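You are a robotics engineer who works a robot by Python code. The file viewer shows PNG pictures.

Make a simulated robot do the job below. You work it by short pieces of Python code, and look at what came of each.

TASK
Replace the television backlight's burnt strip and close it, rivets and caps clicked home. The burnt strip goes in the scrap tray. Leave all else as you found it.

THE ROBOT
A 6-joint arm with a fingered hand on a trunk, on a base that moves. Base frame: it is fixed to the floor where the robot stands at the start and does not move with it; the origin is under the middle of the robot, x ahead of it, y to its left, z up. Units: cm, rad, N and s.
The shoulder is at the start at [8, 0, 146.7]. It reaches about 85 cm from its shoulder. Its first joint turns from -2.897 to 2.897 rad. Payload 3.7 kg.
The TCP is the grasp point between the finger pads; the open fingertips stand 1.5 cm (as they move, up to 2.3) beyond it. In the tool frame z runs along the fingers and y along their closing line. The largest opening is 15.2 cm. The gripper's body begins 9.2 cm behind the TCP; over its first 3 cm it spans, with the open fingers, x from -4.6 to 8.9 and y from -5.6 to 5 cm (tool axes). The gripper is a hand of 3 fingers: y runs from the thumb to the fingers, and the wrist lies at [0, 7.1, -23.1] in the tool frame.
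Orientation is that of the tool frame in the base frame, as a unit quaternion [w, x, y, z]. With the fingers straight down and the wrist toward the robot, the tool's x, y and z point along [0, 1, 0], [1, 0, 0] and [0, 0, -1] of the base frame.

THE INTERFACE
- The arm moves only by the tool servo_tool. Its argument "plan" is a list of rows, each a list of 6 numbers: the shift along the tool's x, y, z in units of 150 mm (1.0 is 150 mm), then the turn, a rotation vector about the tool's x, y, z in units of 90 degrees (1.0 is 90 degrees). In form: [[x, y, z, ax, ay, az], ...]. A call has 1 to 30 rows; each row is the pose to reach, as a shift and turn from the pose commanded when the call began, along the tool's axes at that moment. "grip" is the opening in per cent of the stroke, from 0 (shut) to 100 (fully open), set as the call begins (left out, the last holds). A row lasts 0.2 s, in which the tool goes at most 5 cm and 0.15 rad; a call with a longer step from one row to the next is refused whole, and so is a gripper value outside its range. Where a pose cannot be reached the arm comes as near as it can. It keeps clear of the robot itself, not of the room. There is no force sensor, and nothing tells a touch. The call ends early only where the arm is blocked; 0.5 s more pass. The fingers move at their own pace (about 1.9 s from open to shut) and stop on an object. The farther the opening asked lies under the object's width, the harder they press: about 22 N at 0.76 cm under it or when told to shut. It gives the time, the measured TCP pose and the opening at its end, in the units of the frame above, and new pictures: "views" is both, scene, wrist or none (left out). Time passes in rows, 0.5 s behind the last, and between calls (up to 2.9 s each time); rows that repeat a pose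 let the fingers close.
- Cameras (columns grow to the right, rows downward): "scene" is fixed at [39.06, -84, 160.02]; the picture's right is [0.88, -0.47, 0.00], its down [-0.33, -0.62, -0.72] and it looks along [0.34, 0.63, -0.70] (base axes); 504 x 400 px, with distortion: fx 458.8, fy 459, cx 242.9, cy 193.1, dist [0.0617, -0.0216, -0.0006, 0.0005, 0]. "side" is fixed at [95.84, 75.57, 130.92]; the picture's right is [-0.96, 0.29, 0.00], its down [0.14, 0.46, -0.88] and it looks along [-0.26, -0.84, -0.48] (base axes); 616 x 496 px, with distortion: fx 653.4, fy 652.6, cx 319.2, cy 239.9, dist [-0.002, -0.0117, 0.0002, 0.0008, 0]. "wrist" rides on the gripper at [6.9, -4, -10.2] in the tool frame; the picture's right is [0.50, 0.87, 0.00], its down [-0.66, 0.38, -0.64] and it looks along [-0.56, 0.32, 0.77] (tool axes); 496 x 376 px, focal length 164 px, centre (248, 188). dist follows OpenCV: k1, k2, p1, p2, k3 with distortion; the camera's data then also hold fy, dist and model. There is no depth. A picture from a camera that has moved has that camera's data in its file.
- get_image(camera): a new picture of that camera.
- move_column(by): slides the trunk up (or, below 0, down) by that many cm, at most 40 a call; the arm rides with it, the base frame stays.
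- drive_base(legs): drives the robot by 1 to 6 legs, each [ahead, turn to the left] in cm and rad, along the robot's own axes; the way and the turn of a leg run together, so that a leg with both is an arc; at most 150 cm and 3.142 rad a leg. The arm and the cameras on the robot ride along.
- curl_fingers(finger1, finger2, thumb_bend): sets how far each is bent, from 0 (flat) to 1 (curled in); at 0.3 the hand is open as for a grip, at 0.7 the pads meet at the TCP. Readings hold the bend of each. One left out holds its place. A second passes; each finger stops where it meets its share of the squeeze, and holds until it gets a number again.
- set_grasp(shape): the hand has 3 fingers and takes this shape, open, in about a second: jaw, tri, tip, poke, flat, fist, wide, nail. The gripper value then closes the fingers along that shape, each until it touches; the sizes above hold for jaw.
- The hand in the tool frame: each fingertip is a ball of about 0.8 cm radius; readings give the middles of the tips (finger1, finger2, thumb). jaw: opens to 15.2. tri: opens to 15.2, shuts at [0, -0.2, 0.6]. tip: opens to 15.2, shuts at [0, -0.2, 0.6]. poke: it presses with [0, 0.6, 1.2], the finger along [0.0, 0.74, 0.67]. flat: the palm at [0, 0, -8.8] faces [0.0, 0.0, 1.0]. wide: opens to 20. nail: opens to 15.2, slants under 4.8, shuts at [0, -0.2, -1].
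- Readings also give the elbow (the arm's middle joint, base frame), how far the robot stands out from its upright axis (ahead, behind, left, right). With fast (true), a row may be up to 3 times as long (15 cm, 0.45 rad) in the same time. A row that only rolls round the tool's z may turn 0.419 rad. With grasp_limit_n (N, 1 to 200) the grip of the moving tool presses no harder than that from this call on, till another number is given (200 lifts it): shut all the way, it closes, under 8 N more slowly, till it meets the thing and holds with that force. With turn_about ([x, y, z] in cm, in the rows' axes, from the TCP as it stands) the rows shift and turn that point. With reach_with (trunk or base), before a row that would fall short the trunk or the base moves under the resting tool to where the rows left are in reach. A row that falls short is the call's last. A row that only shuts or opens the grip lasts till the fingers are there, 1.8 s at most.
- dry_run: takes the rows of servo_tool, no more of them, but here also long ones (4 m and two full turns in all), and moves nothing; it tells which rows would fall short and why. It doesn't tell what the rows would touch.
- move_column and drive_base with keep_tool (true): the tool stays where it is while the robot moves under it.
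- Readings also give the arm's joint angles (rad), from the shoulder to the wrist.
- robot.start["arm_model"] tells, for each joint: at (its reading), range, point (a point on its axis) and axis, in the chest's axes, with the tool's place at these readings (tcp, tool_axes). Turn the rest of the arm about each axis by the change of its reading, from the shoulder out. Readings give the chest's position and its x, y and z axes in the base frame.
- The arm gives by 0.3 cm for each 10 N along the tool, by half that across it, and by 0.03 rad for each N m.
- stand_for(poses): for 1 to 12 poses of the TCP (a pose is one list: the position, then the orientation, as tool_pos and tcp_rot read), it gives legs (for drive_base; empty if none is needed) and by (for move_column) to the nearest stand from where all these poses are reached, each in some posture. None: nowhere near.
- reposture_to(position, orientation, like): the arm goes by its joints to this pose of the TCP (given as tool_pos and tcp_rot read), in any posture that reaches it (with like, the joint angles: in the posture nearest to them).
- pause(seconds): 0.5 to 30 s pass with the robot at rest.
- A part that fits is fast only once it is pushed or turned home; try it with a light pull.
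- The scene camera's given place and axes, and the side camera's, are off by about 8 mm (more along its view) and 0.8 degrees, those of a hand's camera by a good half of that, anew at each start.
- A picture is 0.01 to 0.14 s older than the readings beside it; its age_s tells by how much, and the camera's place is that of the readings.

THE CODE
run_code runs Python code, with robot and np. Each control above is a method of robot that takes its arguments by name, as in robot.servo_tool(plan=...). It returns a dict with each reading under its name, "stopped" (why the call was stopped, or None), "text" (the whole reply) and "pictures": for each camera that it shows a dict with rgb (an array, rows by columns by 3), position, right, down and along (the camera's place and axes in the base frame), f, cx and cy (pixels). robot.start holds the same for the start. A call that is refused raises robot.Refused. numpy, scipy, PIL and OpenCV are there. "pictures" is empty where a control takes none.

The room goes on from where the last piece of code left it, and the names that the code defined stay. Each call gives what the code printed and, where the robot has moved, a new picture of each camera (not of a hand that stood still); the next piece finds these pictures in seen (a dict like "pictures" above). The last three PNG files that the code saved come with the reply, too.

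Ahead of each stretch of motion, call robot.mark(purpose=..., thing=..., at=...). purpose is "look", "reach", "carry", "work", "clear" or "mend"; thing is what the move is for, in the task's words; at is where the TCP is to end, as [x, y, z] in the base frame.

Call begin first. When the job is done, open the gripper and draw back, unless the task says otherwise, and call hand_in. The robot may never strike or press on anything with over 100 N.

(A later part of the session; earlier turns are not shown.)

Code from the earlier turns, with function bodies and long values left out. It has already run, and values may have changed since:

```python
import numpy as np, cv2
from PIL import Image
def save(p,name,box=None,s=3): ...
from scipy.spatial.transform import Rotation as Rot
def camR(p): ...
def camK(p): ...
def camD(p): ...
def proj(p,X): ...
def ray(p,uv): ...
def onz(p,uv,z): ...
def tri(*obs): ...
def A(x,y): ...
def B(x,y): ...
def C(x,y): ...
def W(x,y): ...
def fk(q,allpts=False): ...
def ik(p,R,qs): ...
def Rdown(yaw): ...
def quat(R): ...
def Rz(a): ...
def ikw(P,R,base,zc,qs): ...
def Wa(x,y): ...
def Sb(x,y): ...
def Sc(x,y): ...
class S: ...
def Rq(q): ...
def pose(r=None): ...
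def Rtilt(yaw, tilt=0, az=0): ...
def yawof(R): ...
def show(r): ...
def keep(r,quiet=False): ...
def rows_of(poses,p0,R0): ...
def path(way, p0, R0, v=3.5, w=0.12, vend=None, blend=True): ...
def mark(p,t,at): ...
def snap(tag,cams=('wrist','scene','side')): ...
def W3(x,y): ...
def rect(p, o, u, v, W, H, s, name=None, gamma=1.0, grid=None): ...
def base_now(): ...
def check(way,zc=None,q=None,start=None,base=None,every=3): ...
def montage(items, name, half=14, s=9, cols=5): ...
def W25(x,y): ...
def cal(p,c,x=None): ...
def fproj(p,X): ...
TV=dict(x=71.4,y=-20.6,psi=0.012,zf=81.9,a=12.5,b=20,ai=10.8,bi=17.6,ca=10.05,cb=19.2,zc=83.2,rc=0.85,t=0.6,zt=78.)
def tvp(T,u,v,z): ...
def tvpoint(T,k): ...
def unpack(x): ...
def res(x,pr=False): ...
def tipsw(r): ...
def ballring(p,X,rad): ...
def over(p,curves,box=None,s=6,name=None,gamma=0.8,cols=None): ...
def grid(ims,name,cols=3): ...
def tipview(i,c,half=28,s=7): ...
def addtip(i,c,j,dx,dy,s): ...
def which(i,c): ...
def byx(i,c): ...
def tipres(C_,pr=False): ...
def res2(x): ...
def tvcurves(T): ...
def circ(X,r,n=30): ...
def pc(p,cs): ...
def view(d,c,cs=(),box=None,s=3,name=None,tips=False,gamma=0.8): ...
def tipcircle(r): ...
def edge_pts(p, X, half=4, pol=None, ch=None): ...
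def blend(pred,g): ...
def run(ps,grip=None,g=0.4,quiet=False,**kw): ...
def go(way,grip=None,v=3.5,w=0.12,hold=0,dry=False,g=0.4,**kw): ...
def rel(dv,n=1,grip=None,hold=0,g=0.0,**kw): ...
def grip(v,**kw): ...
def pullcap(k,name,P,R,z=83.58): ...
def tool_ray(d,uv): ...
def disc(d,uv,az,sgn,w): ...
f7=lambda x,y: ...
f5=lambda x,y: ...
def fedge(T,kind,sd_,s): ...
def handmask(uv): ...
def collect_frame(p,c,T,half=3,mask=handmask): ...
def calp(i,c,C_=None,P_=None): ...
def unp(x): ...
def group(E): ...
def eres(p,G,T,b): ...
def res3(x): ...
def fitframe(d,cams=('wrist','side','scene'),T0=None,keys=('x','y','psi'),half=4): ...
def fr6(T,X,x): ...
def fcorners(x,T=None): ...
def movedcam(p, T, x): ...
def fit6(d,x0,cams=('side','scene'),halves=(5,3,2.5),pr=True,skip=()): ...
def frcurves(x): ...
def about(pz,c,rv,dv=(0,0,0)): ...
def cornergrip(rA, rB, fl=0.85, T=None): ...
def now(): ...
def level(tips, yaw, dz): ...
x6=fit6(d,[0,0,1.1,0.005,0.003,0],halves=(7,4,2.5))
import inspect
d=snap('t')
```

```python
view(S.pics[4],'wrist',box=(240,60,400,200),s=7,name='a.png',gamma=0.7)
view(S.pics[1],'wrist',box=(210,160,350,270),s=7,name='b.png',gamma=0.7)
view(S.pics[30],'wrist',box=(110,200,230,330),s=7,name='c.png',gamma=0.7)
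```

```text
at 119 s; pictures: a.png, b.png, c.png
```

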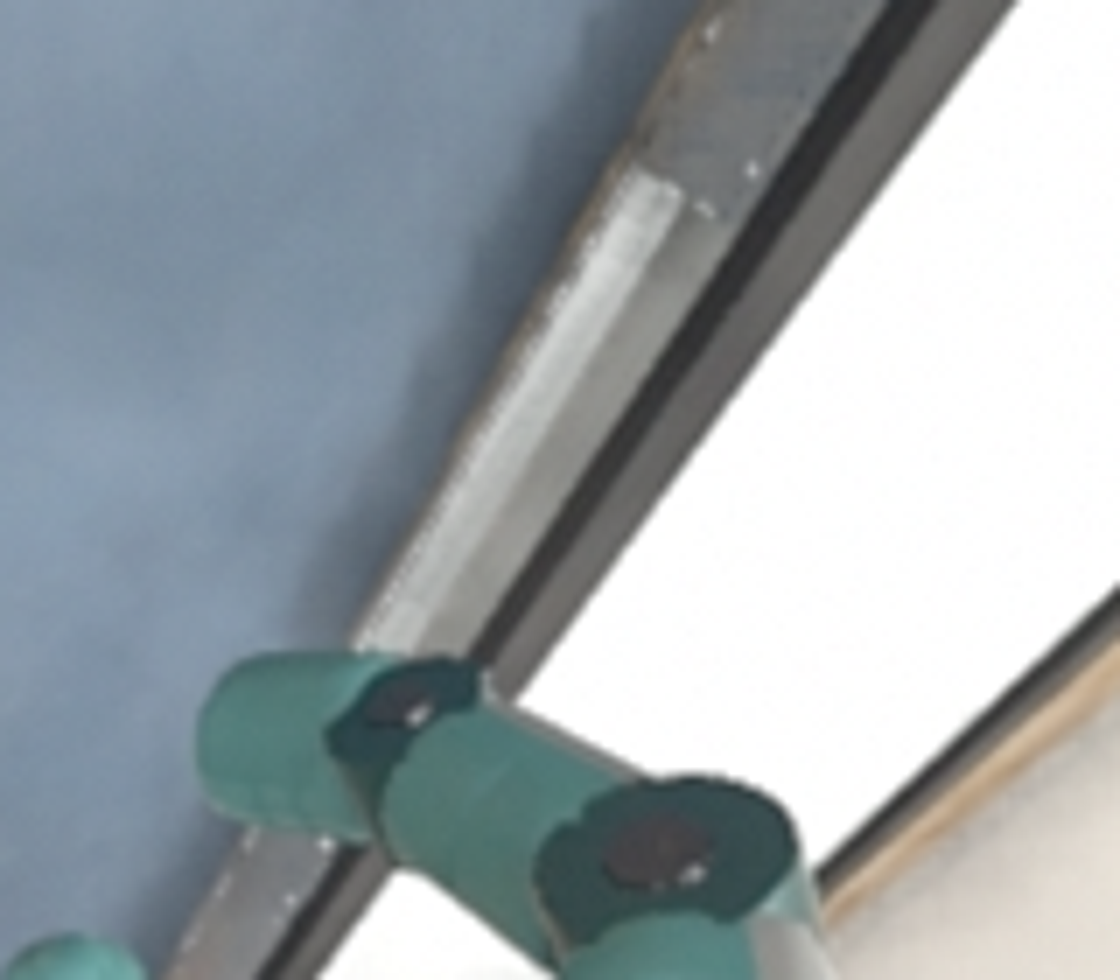

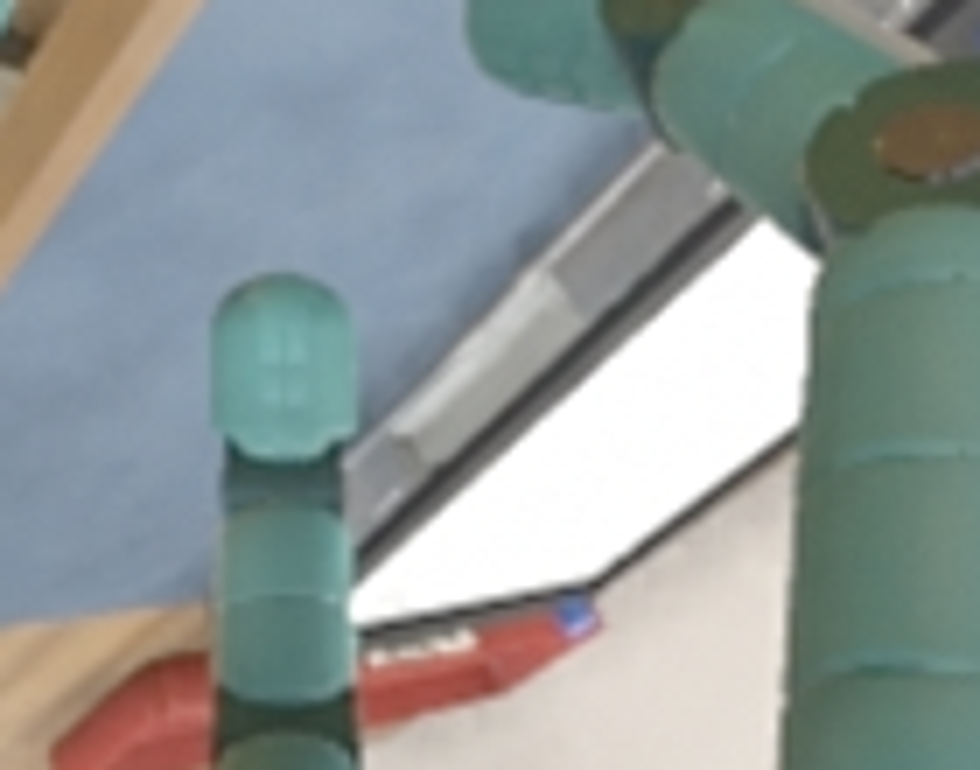

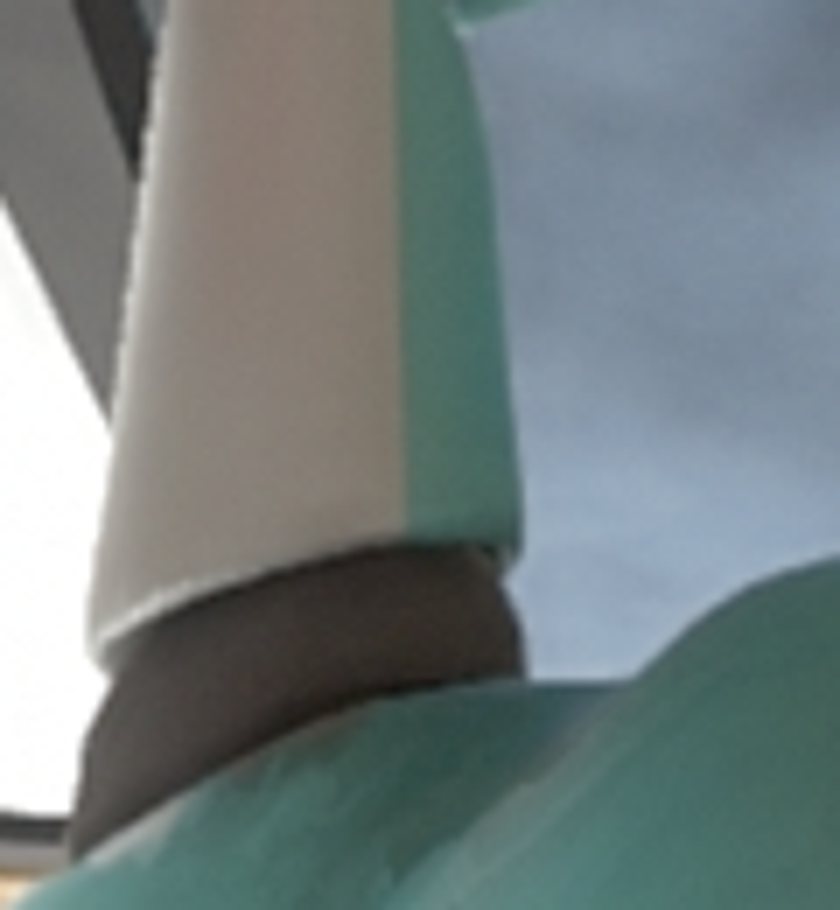

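```python
np.set_printoptions(precision=3,suppress=True,linewidth=150)
for i in range(44,52):
    r=S.pics[i]['r']; ft=np.array(r['fingertips'])
    print(i,S.pics[i]['tag'],r['tool_pos'],r['bend'],'r',np.hypot(ft[:,0],ft[:,1]).round(2),'z',ft[:,2], 'ang',np.degrees(np.arctan2(ft[:,1],ft[:,0])).round(1))
    print('   ',tipsw(r).round(2).tolist())
print(x6)
for i in (44,45,46,47,48,51):
    print(i,S.pics[i]['tag']); xx=fit6(S.pics[i],x6 if i>46 else np.zeros(6))
print(TV)
print(S.cmd)
```

```text
44 aboveCorner [63.64, -5.63, 85.49] [0.35, 0.3, 0.34] r [7.51 8.44 6.85] z [0.54 0.65 0.82] ang [ 29.4 150.1 -89.7]
    [[61.62, -12.86, 84.96], [57.81, 0.46, 84.81], [70.3, -4.04, 84.69]]
45 atCorner [63.7, -5.62, 82.67] [0.35, 0.3, 0.41] r [7.51 8.44 5.49] z [0.54 0.65 0.51] ang [ 29.4 150.1 -89.6]
    [[61.69, -12.85, 82.11], [57.89, 0.47, 81.85], [69.05, -4.35, 82.29]]
46 gripCorner [63.21, -5.21, 82.63] [0.35, 0.38, 0.43] r [7.46 6.83 5.49] z [0.67 0.69 0.51] ang [ 29.4 150.1 -89.6]
    [[61.33, -12.43, 82.01], [58.42, -0.36, 81.84], [68.54, -3.86, 82.16]]
47 liftC1 [63.13, -5.24, 83.56] [0.35, 0.38, 0.42] r [7.49 6.82 5.75] z [0.56 0.68 0.61] ang [ 30.2 150.4 -90.1]
    [[61.11, -12.45, 83.04], [58.39, -0.35, 82.79], [68.7, -3.79, 83.0]]
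48 liftC2 [63.13, -5.14, 84.04] [0.35, 0.38, 0.41] r [7.63 6.82 5.91] z [0.58 0.68 0.65] ang [ 30.1 150.4 -90. ]
    [[61.1, -12.5, 83.61], [58.4, -0.27, 83.14], [68.86, -3.67, 83.47]]
49 liftC2b [63.13, -5.14, 84.04] [0.35, 0.38, 0.41] r [7.63 6.82 5.91] z [0.58 0.68 0.65] ang [ 30.1 150.4 -90. ]
    [[61.1, -12.5, 83.61], [58.4, -0.27, 83.14], [68.86, -3.67, 83.47]]
50 liftC2c [63.13, -5.14, 84.05] [0.34, 0.38, 0.41] r [7.63 6.82 5.91] z [0.58 0.68 0.65] ang [ 30.1 150.4 -90. ]
    [[61.1, -12.5, 83.62], [58.4, -0.27, 83.15], [68.86, -3.67, 83.48]]
51 t [63.13, -5.14, 84.05] [0.34, 0.38, 0.41] r [7.63 6.82 5.91] z [0.58 0.68 0.65] ang [ 30.1 150.4 -90. ]
    [[61.1, -12.5, 83.62], [58.4, -0.27, 83.15], [68.86, -3.67, 83.48]]
[ 0.023 -0.007  0.67   0.017  0.027 -0.003]
44 aboveCorner
('side', 'scene') shift [0.089 0.004 0.008] rot deg [0.014 0.012 0.044] 703 24.0 {'NL': array([ 0.074, -0.004,  0.015]), 'FL': array([0.074, 0.011, 0.011]), 'FR': array([0.103, 0.012, 0.001]), 'NR': array([ 0.104, -0.004,  0.005])}
45 atCorner
('side', 'scene') shift [0.093 0.003 0.008] rot deg [0.012 0.004 0.049] 690 26.2 {'NL': array([ 0.076, -0.005,  0.013]), 'FL': array([0.076, 0.012, 0.011]), 'FR': array([0.109, 0.012, 0.003]), 'NR': array([ 0.109, -0.005,  0.004])}
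46 gripCorner
('side', 'scene') shift [ 0.064 -0.085  0.007] rot deg [ 0.008 -0.022 -0.027] 689 30.5 {'NL': array([ 0.073, -0.08 ,  0.006]), 'FL': array([ 0.073, -0.089,  0.013]), 'FR': array([ 0.055, -0.09 ,  0.009]), 'NR': array([ 0.055, -0.08 ,  0.001])}
47 liftC1
('side', 'scene') shift [ 0.03 -0.08  0.47] rot deg [ 0.951  0.632 -0.103] 704 30.7 {'NL': array([ 0.066, -0.066,  0.898]), 'FL': array([ 0.065, -0.1  ,  0.68 ]), 'FR': array([-0.007, -0.095,  0.042]), 'NR': array([-0.006, -0.061,  0.26 ])}
48 liftC2
('side', 'scene') shift [ 0.023 -0.007  0.67 ] rot deg [ 0.989  1.539 -0.168] 705 48.6 {'NL': array([0.087, 0.017, 1.27 ]), 'FL': array([ 0.08 , -0.037,  0.737]), 'FR': array([-0.041, -0.032,  0.07 ]), 'NR': array([-0.034,  0.022,  0.604])}
51 t
('side', 'scene') shift [ 0.025 -0.011  0.684] rot deg [ 0.977  1.612 -0.167] 701 47.9 {'NL': array([0.089, 0.013, 1.293]), 'FL': array([ 0.082, -0.041,  0.733]), 'FR': array([-0.039, -0.036,  0.075]), 'NR': array([-0.032,  0.018,  0.634])}
{'x': 71.41, 'y': np.float64(-20.54365180787425), 'psi': np.float64(0.006840475232735741), 'zf': np.float64(81.9932627936887), 'a': np.float64(12.448532634081682), 'b': np.float64(19.929251818663957), 'ai': np.float64(10.88742259576047), 'bi': np.float64(17.45756141044312), 'ca': np.float64(9.972193087692595), 'cb': np.float64(19.158370123825854), 'zc': np.float64(83.22868285129228), 'rc': 0.85, 't': np.float64(0.7398311440707663), 'zt': 78.18, 'zd': np.float64(81.25194529862378), 'm1': 0, 'm2': 0}
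(array([63.09 , -5.042, 84.063]), array([[ 0.248, -0.969,  0.018],
       [-0.968, -0.248, -0.028],
       [ 0.031, -0.011, -0.999]]))
at 119 s; pictures: none, as the robot has not moved
```

```python
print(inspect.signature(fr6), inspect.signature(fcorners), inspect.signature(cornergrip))
C0=np.array([TV['x'],TV['y'],TV['zf']])
def FT(x):
    "world displacement (R,t) of the frame from its seat: X' = R X + t"
    R=Rot.from_rotvec(x[3:]).as_matrix(); return R, C0+x[:3]-R@C0
def seatpt(u,v,z):
    c,s=np.cos(TV['psi']),np.sin(TV['psi']); return np.array([TV['x']+c*u-s*v,TV['y']+s*u+c*v,z])
HOLE={k:seatpt(a*TV['ca'],b*TV['cb'],TV['zf']) for k,(a,b) in dict(NL=(-1,1),FL=(1,1),FR=(1,-1),NR=(-1,-1)).items()}
x6=fit6(S.pics[-1],x6)
Rf,tf=FT(x6)
print({k:(Rf@h+tf-h).round(3) for k,h in HOLE.items()})
P,R=S.cmd
Ps=Rf.T@(P-tf); Rs=Rf.T@R
print(Ps,Rs)
mark('mend','frame',Ps)
r=go([(Ps+[0,0,0.03],Rs)],v=0.8,g=0.0)
r=keep(robot.curl_fingers(finger2=0.31))
print(tipsw(r).round(2), r['fingertips'], r['bend'])
d=snap('reseat3'); xx=fit6(d,np.zeros(6))
```

```text
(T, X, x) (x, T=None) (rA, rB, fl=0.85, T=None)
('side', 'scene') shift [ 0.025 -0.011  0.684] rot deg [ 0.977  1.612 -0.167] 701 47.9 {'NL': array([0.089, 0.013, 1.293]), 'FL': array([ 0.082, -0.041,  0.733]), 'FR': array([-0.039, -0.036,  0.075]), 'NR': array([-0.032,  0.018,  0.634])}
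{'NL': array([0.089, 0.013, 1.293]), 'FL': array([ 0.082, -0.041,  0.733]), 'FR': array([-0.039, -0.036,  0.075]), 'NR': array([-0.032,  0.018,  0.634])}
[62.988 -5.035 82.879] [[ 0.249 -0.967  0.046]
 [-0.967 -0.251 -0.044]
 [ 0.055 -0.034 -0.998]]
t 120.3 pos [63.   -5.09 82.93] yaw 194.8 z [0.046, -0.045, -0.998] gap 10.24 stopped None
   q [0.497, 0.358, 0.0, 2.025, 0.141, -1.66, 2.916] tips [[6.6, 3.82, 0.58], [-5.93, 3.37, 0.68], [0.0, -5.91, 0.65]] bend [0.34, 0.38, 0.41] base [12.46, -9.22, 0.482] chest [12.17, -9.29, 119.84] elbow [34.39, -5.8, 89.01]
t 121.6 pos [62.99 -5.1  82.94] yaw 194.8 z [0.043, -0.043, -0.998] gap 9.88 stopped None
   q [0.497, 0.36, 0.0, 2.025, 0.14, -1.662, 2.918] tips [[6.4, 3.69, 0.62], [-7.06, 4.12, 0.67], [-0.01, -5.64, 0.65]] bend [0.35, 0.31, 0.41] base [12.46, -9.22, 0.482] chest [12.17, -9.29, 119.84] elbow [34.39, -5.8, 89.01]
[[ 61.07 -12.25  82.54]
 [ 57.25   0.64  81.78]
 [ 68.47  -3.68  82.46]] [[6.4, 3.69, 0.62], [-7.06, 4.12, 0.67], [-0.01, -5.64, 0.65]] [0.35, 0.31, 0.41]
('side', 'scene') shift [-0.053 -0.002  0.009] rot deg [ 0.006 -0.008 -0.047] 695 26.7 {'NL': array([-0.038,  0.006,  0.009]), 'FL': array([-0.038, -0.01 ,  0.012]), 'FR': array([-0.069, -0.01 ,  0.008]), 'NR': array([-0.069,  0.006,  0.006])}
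at 122 s; pictures: scene, wrist, side
```

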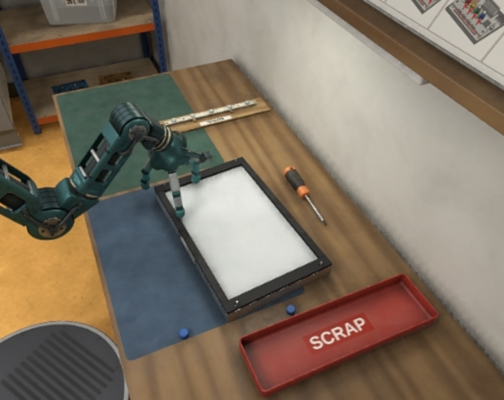

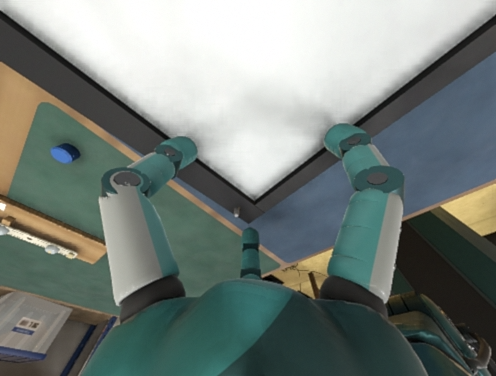

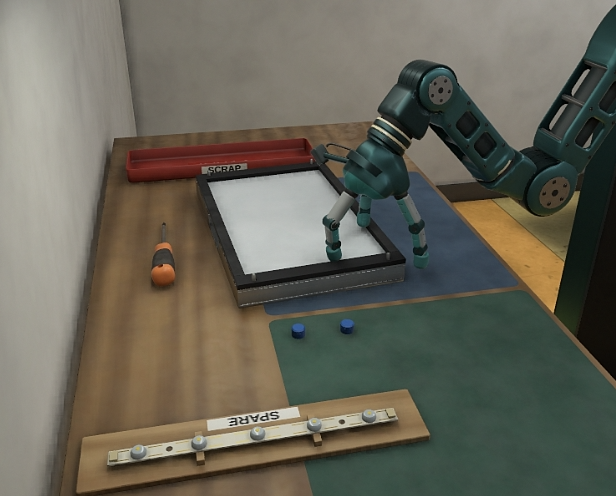

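```python
RG=Rdown(194.5)
mark('reach','frame',[63.08,-5.12,82.58])
P,R=S.cmd
Rm=Rot.from_matrix(R)*Rot.from_rotvec(0.3*(Rot.from_matrix(R).inv()*Rot.from_matrix(RG)).as_rotvec())
r=run([(np.array([63.22,-5.28,82.88]),Rm.as_matrix()),(np.array([63.32,-5.36,82.7]),RG),(np.array([63.3,-5.35,82.58]),RG),(np.array([63.08,-5.12,82.58]),RG)],g=0.0)
print(tipsw(r).round(2))
d=snap('innerset'); xx=fit6(d,np.zeros(6))
r=keep(robot.curl_fingers(finger2=0.6))
print(tipsw(r).round(2))
d=snap('gripC2'); x6=fit6(d,np.zeros(6))
```

```text
t 122.9 pos [63.1  -5.23 82.6 ] yaw 194.6 z [0.003, 0.0, -1.0] gap 9.78 stopped None
   q [0.525, 0.382, 0.0, 1.976, 0.19, -1.677, 2.932] tips [[6.38, 3.74, 0.57], [-7.07, 4.08, 0.62], [0.02, -5.34, 0.6]] bend [0.35, 0.31, 0.42] base [12.46, -9.22, 0.482] chest [12.25, -9.21, 119.91] elbow [35.28, -6.07, 89.34]
[[ 61.09 -12.35  82.02]
 [ 57.37   0.58  81.97]
 [ 68.27  -3.9   82.01]]
('side', 'scene') shift [-0.086  0.025  0.007] rot deg [ 0.013 -0.01   0.038] 690 29.4 {'NL': array([-0.099,  0.018,  0.01 ]), 'FL': array([-0.099,  0.032,  0.013]), 'FR': array([-0.074,  0.032,  0.004]), 'NR': array([-0.074,  0.019,  0.001])}
t 124.1 pos [62.88 -5.31 82.58] yaw 195.5 z [0.0, -0.003, -1.0] gap 9.94 stopped None
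   q [0.529, 0.384, 0.0, 1.977, 0.199, -1.684, 2.916] tips [[6.33, 3.62, 0.64], [-5.71, 3.36, 0.98], [-0.01, -6.02, 0.51]] bend [0.36, 0.39, 0.41] base [12.45, -9.23, 0.482] chest [12.12, -9.35, 119.79] elbow [35.29, -6.07, 89.58]
[[ 61.09 -12.38  81.96]
 [ 58.11  -0.71  81.59]
 [ 68.68  -3.69  82.07]]
('side', 'scene') shift [0.002 0.001 0.007] rot deg [ 0.013 -0.03  -0.223] 688 31.2 {'NL': array([0.076, 0.04 , 0.006]), 'FL': array([ 0.077, -0.038,  0.016]), 'FR': array([-0.073, -0.038,  0.008]), 'NR': array([-0.073,  0.039, -0.003])}
at 124 s; pictures: scene, wrist, side
```

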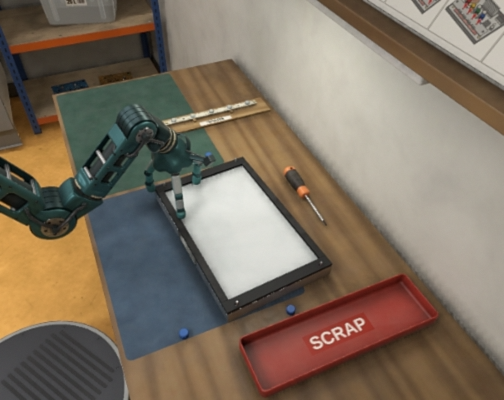

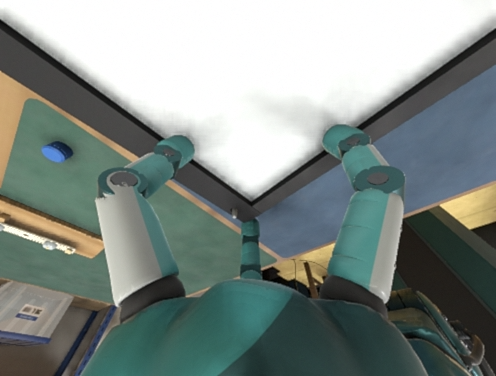

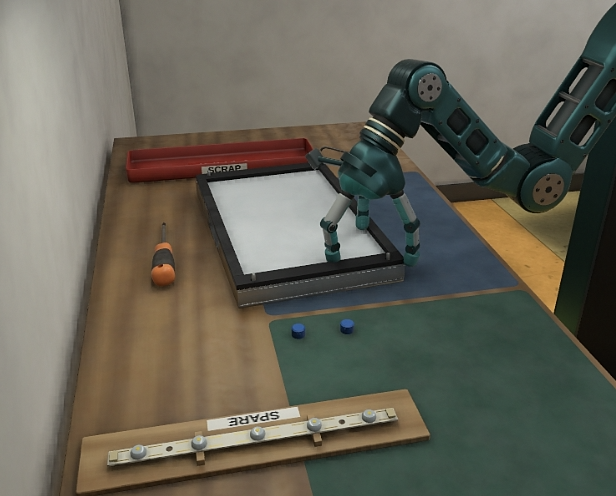

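```python
def crop(d,c,box,s,gamma=0.7):
    a=d[c]['rgb'][box[1]:box[3],box[0]:box[2]].astype(float)/255
    return cv2.resize((a**gamma*255).astype(np.uint8),None,fx=s,fy=s,interpolation=cv2.INTER_CUBIC)
L=[S.pics[46],S.pics[-2],S.pics[-1]]
Image.fromarray(np.hstack([crop(d_,'wrist',(220,190,280,270),8) for d_ in L])).save('a.png')
Image.fromarray(np.hstack([crop(d_,'side',(375,225,440,290),8) for d_ in L])).save('b.png')
Image.fromarray(np.hstack([crop(d_,'scene',(132,160,182,210),10) for d_ in L])).save('c.png')
for d_ in S.pics[44:]:
    r=d_['r']; print(d_['tag'], np.array(r['tool_pos'])-np.array(r['chest position'] if 'chest position' in r else r['chest_position']))
```

```text
aboveCorner [ 51.46   3.66 -34.35]
atCorner [ 51.53   3.67 -37.17]
gripCorner [ 51.06   4.05 -37.21]
liftC1 [ 50.99   4.04 -36.28]
liftC2 [ 50.97   4.14 -35.8 ]
liftC2b [ 50.97   4.14 -35.8 ]
liftC2c [ 50.96   4.15 -35.79]
t [ 50.96   4.15 -35.79]
reseat3 [ 50.82   4.19 -36.9 ]
innerset [ 50.85   3.98 -37.31]
gripC2 [ 50.76   4.04 -37.21]
at 124 s; pictures: a.png, b.png, c.png
```

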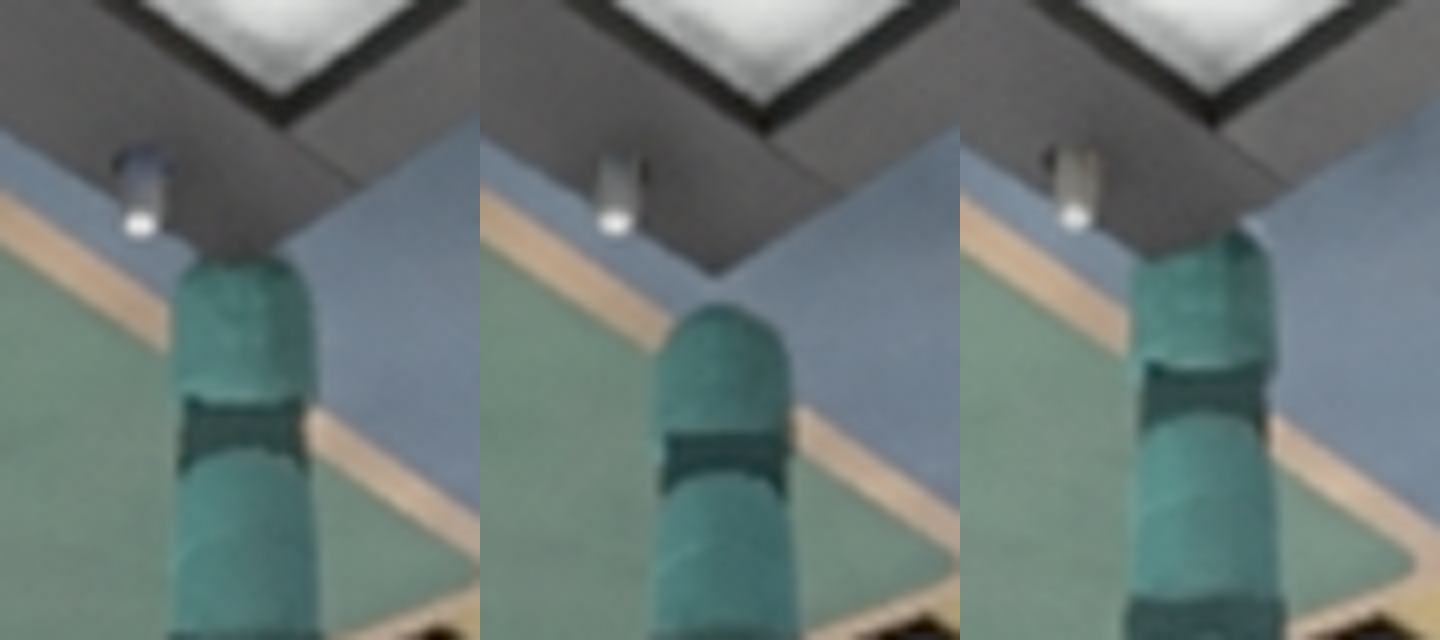

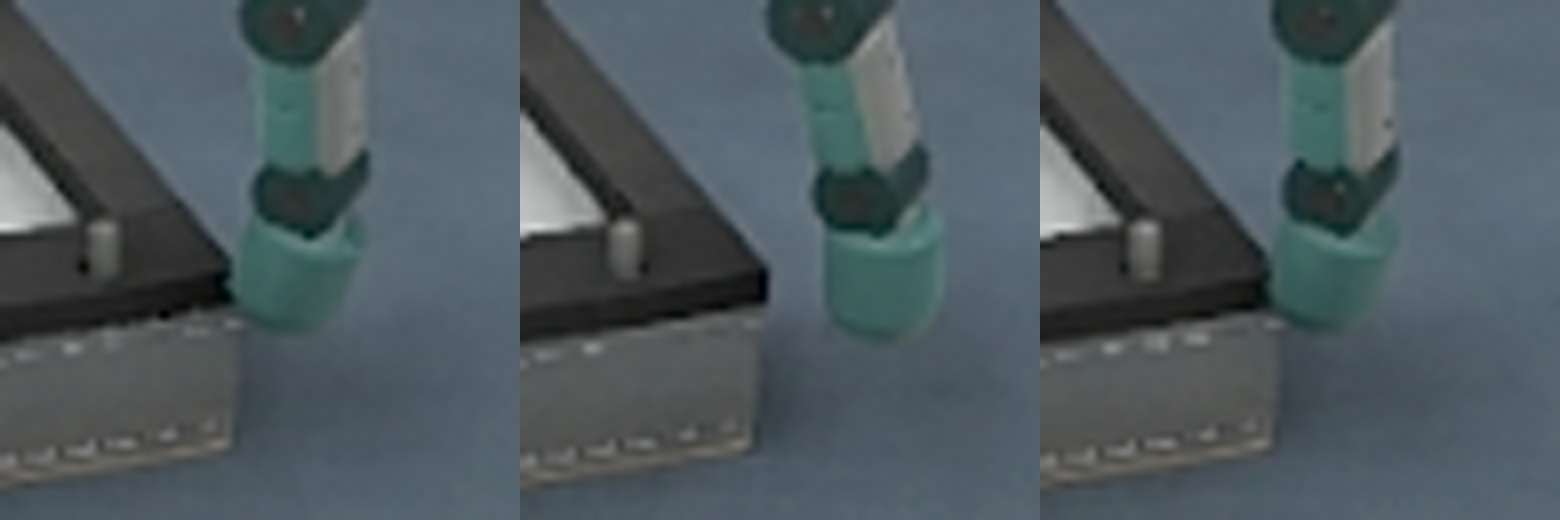

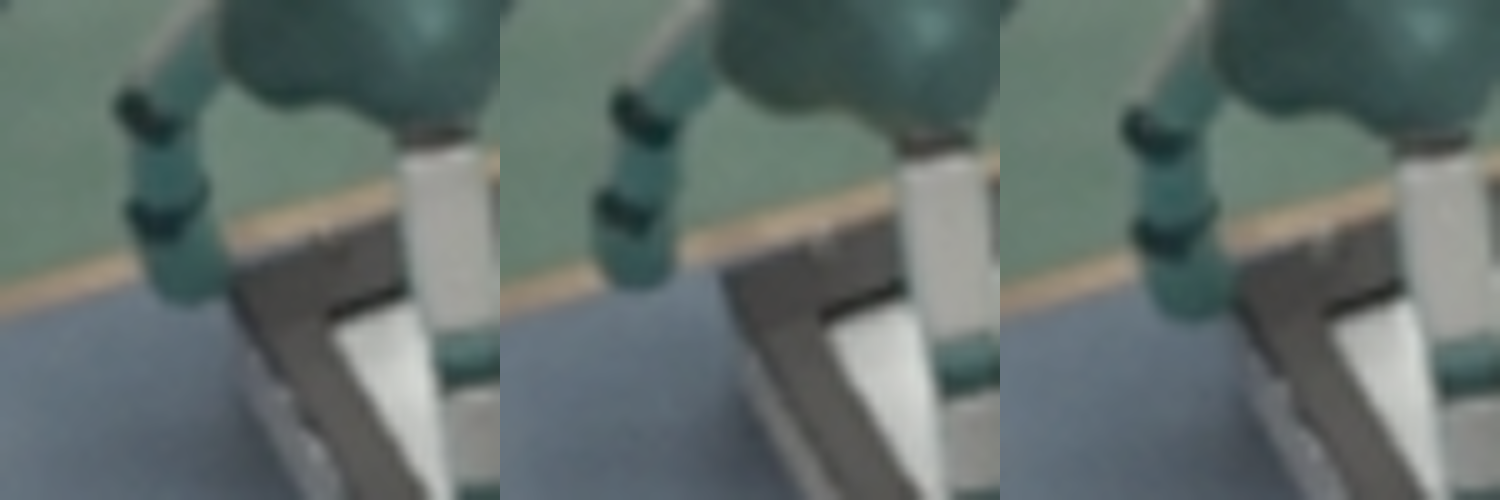

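```python
corner=seatpt(-TV['a'],TV['b'],0)
RG2=Rtilt(240.4,5.7,-60); print(RG2[:,2])
O=np.array([corner[0]+1.32,corner[1]-1.51,81.81]); PG2=O-0.6*RG2[:,2]
for nm,a,rr in (('f1',30,1.9),('f2',150,2.01),('th',-90,2.56)):
    print(nm,(PG2+RG2@np.array([rr*np.cos(np.radians(a)),rr*np.sin(np.radians(a)),0.6])-corner).round(2))
P,R=S.cmd
way=[(P+[0.2,-0.2,2.6],R),(PG2+[0.0,0,3.0],RG2),(PG2,RG2)]
print(check(way))
```

```text
[ 0.05  -0.086 -0.995]
f1 [ 2.28 -3.14 82.  ]
f2 [-0.69 -1.53 81.71]
th [ 2.59  0.71 81.68]
0 [63.054 -5.314 83.71 ] 195 [ 0.522  0.408  1.991  0.194 -1.721  2.935] err 0.00 elbow [35.948 -6.31  89.857]
3 [62.134 -4.175 85.262] 211 [ 0.52   0.431  2.028  0.344 -1.829  2.746] err 0.00 elbow [36.648 -6.293 90.259]
6 [60.75  -2.793 85.361] 231 [ 0.509  0.428  2.045  0.511 -1.938  2.513] err 0.00 elbow [36.567 -6.112 90.208]
9 [60.116 -2.158 82.407] 240 [ 0.501  0.37   2.006  0.557 -1.91   2.353] err 0.00 elbow [34.82  -5.929 89.248]
[ 0.501  0.37   0.     2.006  0.557 -1.91   2.353]
at 124 s; pictures: none, as the robot has not moved
```

```python
mark('mend','frame',PG2)
r=keep(robot.curl_fingers(finger2=0.33),quiet=True)
P,R=S.cmd
r=run([(P+[0.15,-0.15,0.8],R),(P+[0.1,-0.1,2.6],R)],g=0.0,quiet=True)
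r=go([(PG2+[0.0,0,2.8],RG2)],grip=36)
print(tipsw(r).round(2))
d=snap('aboveG2'); xx=fit6(d,np.zeros(6))
view(d,'wrist',cs=frcurves(xx),box=(150,100,350,280),s=5,name='a.png',tips=True)
```

```text
t 128.6 pos [60.25 -2.18 85.28] yaw 240.3 z [0.049, -0.087, -0.995] gap 5.31 stopped None
   q [0.508, 0.426, 0.0, 2.047, 0.581, -1.995, 2.405] tips [[2.95, 1.66, 0.66], [-3.02, 1.7, 0.7], [0.02, -3.46, 0.55]] bend [0.56, 0.56, 0.56] base [12.46, -9.22, 0.482] chest [12.16, -9.21, 119.85] elbow [36.76, -6.07, 90.1]
[[62.02 -5.12 84.96]
 [56.82 -2.24 84.41]
 [62.01  0.76 84.56]]
('side', 'scene') shift [-0.079  0.075  0.003] rot deg [ 0.005 -0.042 -0.025] 711 26.2 {'NL': array([-0.071,  0.08 , -0.002]), 'FL': array([-0.071,  0.071,  0.012]), 'FR': array([-0.087,  0.071,  0.009]), 'NR': array([-0.087,  0.08 , -0.006])}
at 129 s; pictures: scene, wrist, side, a.png
```

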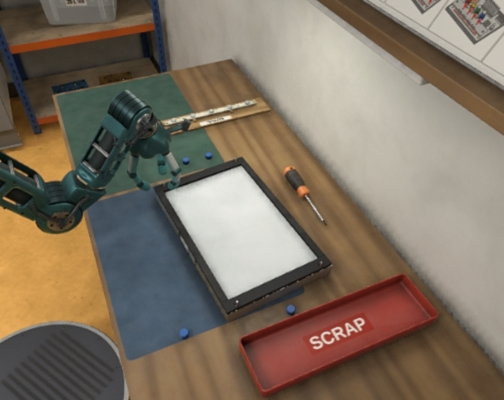

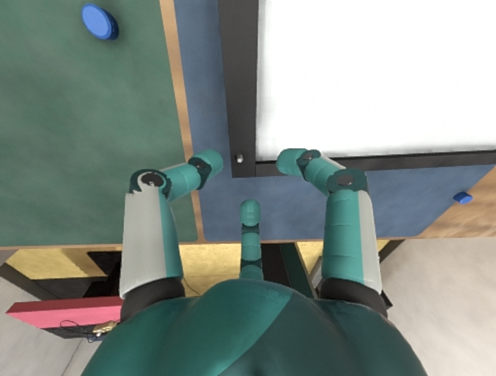

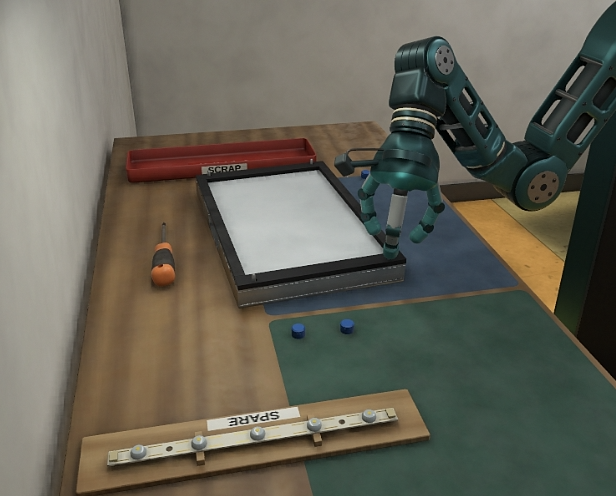

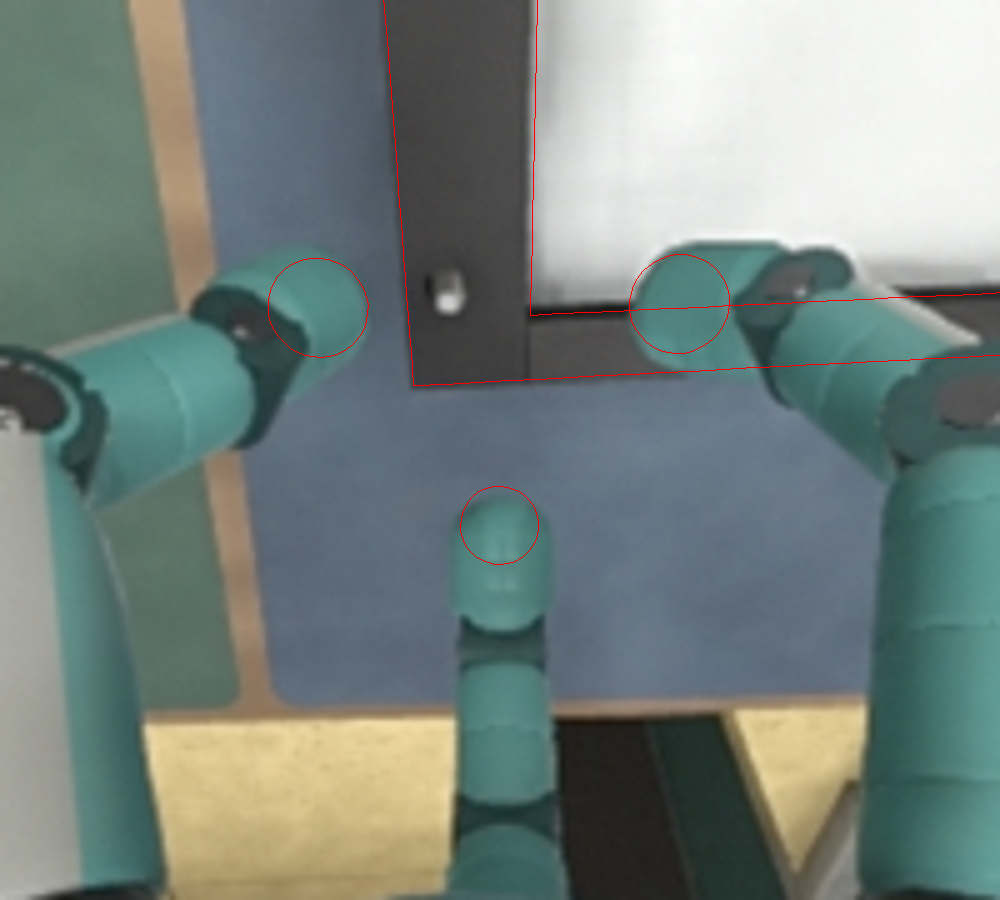

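```python
mark('reach','frame',PG2)
r=go([(PG2,RG2)],v=2.0,g=0.0)
print(tipsw(r).round(2))
r=grip(0)
print((tipsw(r)-corner).round(2))
d=snap('gripG2'); x6=fit6(d,np.zeros(6))
view(d,'wrist',cs=frcurves(x6),box=(150,100,350,280),s=5,name='a.png',tips=True)
view(d,'side',box=(340,190,460,300),s=7,name='b.png')
```

```text
t 129.6 pos [59.93 -2.21 82.33] yaw 240.2 z [0.045, -0.086, -0.995] gap 5.44 stopped None
   q [0.506, 0.368, 0.0, 2.009, 0.559, -1.915, 2.353] tips [[2.99, 1.78, 0.63], [-3.08, 1.79, 0.62], [0.02, -3.46, 0.55]] bend [0.56, 0.56, 0.55] base [12.46, -9.22, 0.482] chest [12.17, -9.21, 119.85] elbow [34.77, -5.97, 89.46]
[[61.67 -5.28 82.04]
 [56.4  -2.3  81.55]
 [61.69  0.73 81.6 ]]
t 131.1 pos [59.99 -2.26 82.44] yaw 240.2 z [0.05, -0.086, -0.995] gap 2.99 stopped None
   q [0.506, 0.368, 0.0, 2.011, 0.557, -1.915, 2.351] tips [[1.54, 0.91, 0.59], [-1.63, 0.91, 0.63], [0.07, -2.55, 0.54]] bend [0.65, 0.65, 0.6] base [12.46, -9.22, 0.482] chest [12.15, -9.23, 119.85] elbow [34.77, -5.97, 89.46]
[[ 2.08 -3.16 82.03]
 [-0.67 -1.6  81.72]
 [ 2.52  0.57 81.78]]
('side', 'scene') shift [ 0.04  -0.083  0.003] rot deg [ 0.007 -0.01  -0.048] 694 28.1 {'NL': array([ 0.055, -0.075,  0.004]), 'FL': array([ 0.056, -0.091,  0.007]), 'FR': array([ 0.024, -0.091,  0.002]), 'NR': array([ 0.023, -0.075, -0.001])}
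at 131 s; pictures: scene, wrist, side, a.png, b.png
```

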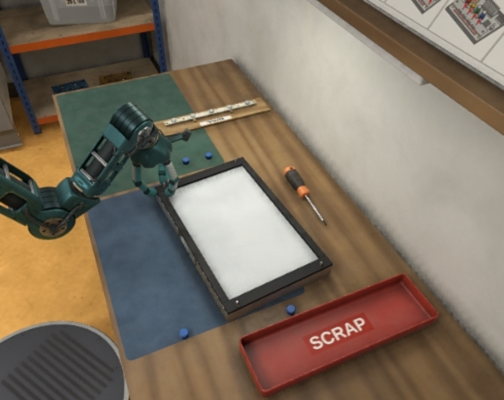

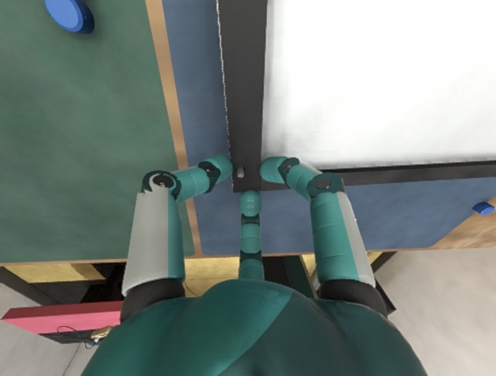

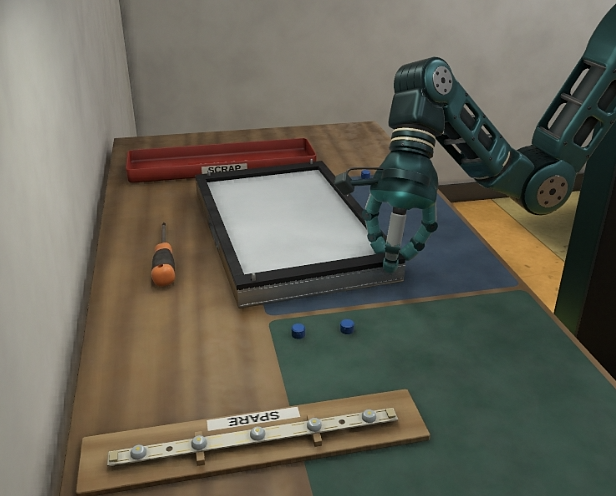

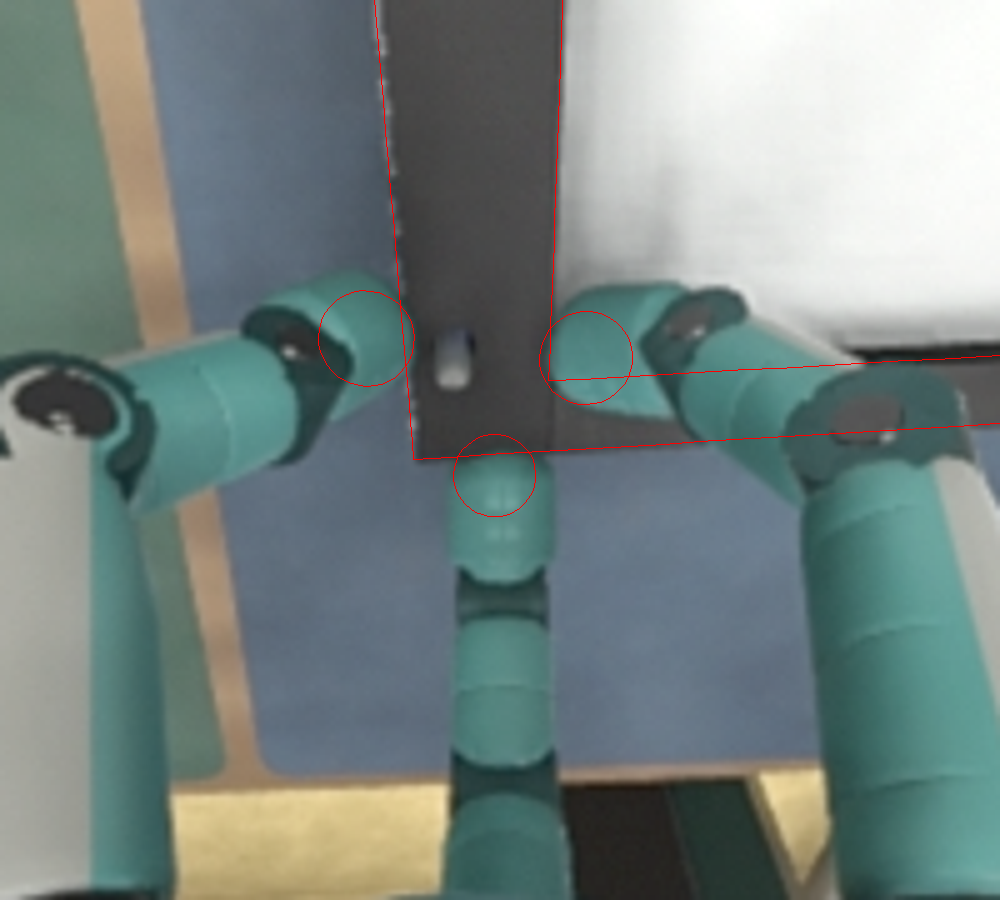

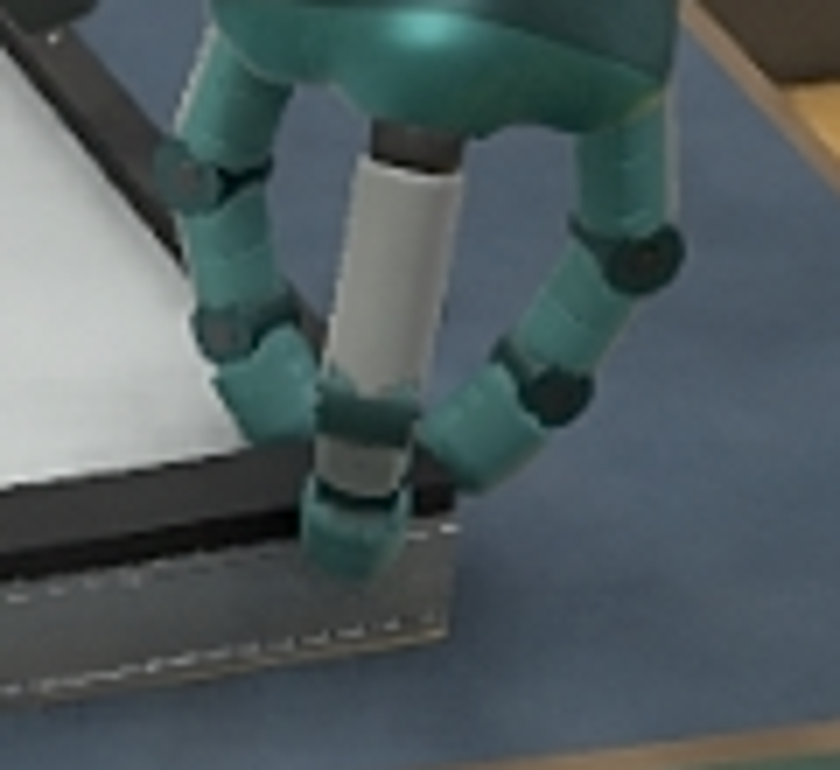

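```python
HM={k:h-[0,0,TV['t']/2] for k,h in HOLE.items()}
CB=[seatpt(a*TV['a'],b*TV['b'],TV['zf']-TV['t']) for a in (-1,1) for b in (-1,1)]
def DF(tx,ty,al,zFR=None,dxy=(0,0)):
    R=(Rot.from_euler('z',al,degrees=True)*Rot.from_euler('y',ty,degrees=True)*Rot.from_euler('x',tx,degrees=True)).as_matrix()
    t=HM['FR']-R@HM['FR']+np.array([dxy[0],dxy[1],0])
    if zFR is None: t[2]+=(TV['zf']-TV['t'])-min((R@c+t)[2] for c in CB)
    else: t[2]+=zFR
    return R,t
def x6of(D):
    R,t=D; return np.r_[R@C0+t-C0,Rot.from_matrix(R).as_rotvec()]
def holdrel(x,cmd):
    Rf,tf=FT(x); return Rf.T@(cmd[0]-tf), Rf.T@cmd[1]
def handfor(D,H): return D[0]@H[0]+D[1], D[0]@H[1]
H=holdrel(x6,S.cmd); H=(H[0]+np.array([-0.02,0.03,0]),H[1])
for a in ((1.2,0,0),(3.1,0,0),(3.1,5.3,0),(3.1,5.3,1.5)):
    D=DF(*a); print(a,{k:(D[0]@h+D[1]-h).round(2) for k,h in HM.items()})
mark('work','frame',handfor(DF(3.1,5.3,1.5),H)[0])
r=run([handfor(DF(a,0,0),H) for a in (0.3,0.8,1.4)],g=0.0)
print((tipsw(r)-corner).round(2))
d=snap('A1'); x6=fit6(d,x6of(DF(1.4,0,0)))
```

```text
(1.2, 0, 0) {'NL': array([ 0.  , -0.01,  0.82]), 'FL': array([ 0.  , -0.01,  0.82]), 'FR': array([0.  , 0.  , 0.02]), 'NR': array([0.  , 0.  , 0.02])}
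(3.1, 0, 0) {'NL': array([ 0.  , -0.06,  2.11]), 'FL': array([ 0.  , -0.06,  2.12]), 'FR': array([0.  , 0.  , 0.05]), 'NR': array([0.  , 0.  , 0.04])}
(3.1, 5.3, 0) {'NL': array([ 0.28, -0.06,  4.19]), 'FL': array([ 0.19, -0.06,  2.36]), 'FR': array([0.  , 0.  , 0.27]), 'NR': array([0.08, 0.  , 2.1 ])}
(3.1, 5.3, 1.5) {'NL': array([-0.71, -0.59,  4.19]), 'FL': array([-0.81, -0.07,  2.36]), 'FR': array([0.  , 0.  , 0.27]), 'NR': array([ 0.09, -0.52,  2.1 ])}
t 132.0 pos [59.96 -2.13 83.25] yaw 240.6 z [0.049, -0.066, -0.997] gap 2.98 stopped None
   q [0.52, 0.382, 0.0, 2.025, 0.593, -1.937, 2.374] tips [[1.57, 0.94, 0.58], [-1.49, 0.92, 0.52], [-0.03, -2.4, 0.47]] bend [0.65, 0.66, 0.61] base [12.46, -9.22, 0.482] chest [12.19, -9.21, 119.85] elbow [35.44, -6.4, 89.43]
[[ 2.07 -3.05 82.82]
 [-0.59 -1.54 82.65]
 [ 2.31  0.64 82.7 ]]
('side', 'scene') shift [-0.039  0.006  0.435] rot deg [ 1.252  0.019 -0.12 ] 690 30.3 {'NL': array([0.001, 0.023, 0.856]), 'FL': array([ 0.001, -0.019,  0.852]), 'FR': array([-0.08 , -0.01 ,  0.015]), 'NR': array([-0.08 ,  0.031,  0.019])}
at 132 s; pictures: scene, wrist, side
```

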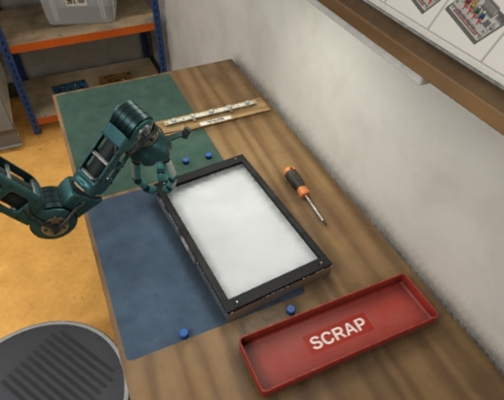

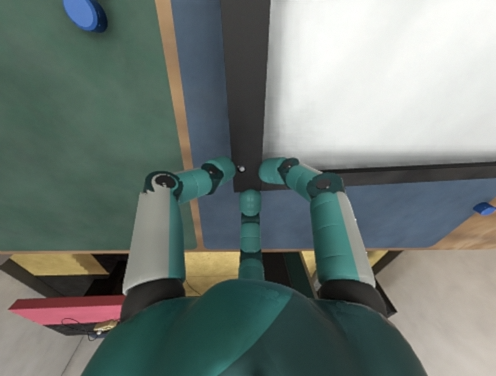

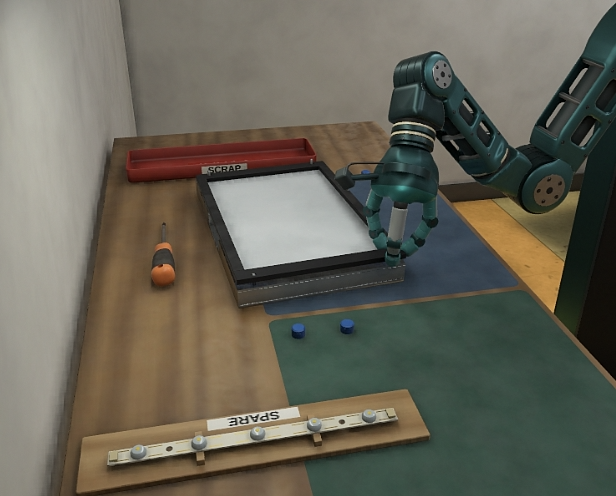

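```python
H1=holdrel(x6,S.cmd); H=(H1[0],H[1])
r=run([handfor(DF(*a),H) for a in ((2.0,0,0),(2.7,0,0),(3.2,0.3,0),(3.3,1.4,0),(3.3,2.6,0))],g=0.0)
print((tipsw(r)-corner).round(2))
d=snap('A2'); x6=fit6(d,x6of(DF(3.3,2.6,0)),halves=(8,5,3,2.5))
view(d,'side',cs=frcurves(x6),box=(180,150,440,320),s=4,name='b.png')
```

```text
t 133.6 pos [60.06 -2.34 85.67] yaw 240.4 z [0.01, -0.025, -1.0] gap 2.93 stopped None
   q [0.548, 0.454, 0.0, 2.011, 0.665, -2.011, 2.449] tips [[1.57, 0.94, 0.58], [-1.54, 0.88, 0.55], [-0.03, -2.4, 0.47]] bend [0.66, 0.66, 0.61] base [12.46, -9.22, 0.482] chest [12.17, -9.21, 119.85] elbow [37.42, -6.42, 90.73]
[[ 2.14 -3.25 85.14]
 [-0.53 -1.66 85.1 ]
 [ 2.4   0.45 85.16]]
('side', 'scene') shift [ 0.02  -0.142  1.697] rot deg [ 3.845  1.825 -0.087] 698 58.8 {'NL': array([ 0.074, -0.18 ,  3.299]), 'FL': array([ 0.064, -0.19 ,  2.672]), 'FR': array([-0.035, -0.104,  0.096]), 'NR': array([-0.025, -0.094,  0.722])}
at 134 s; pictures: scene, wrist, side, b.png
```

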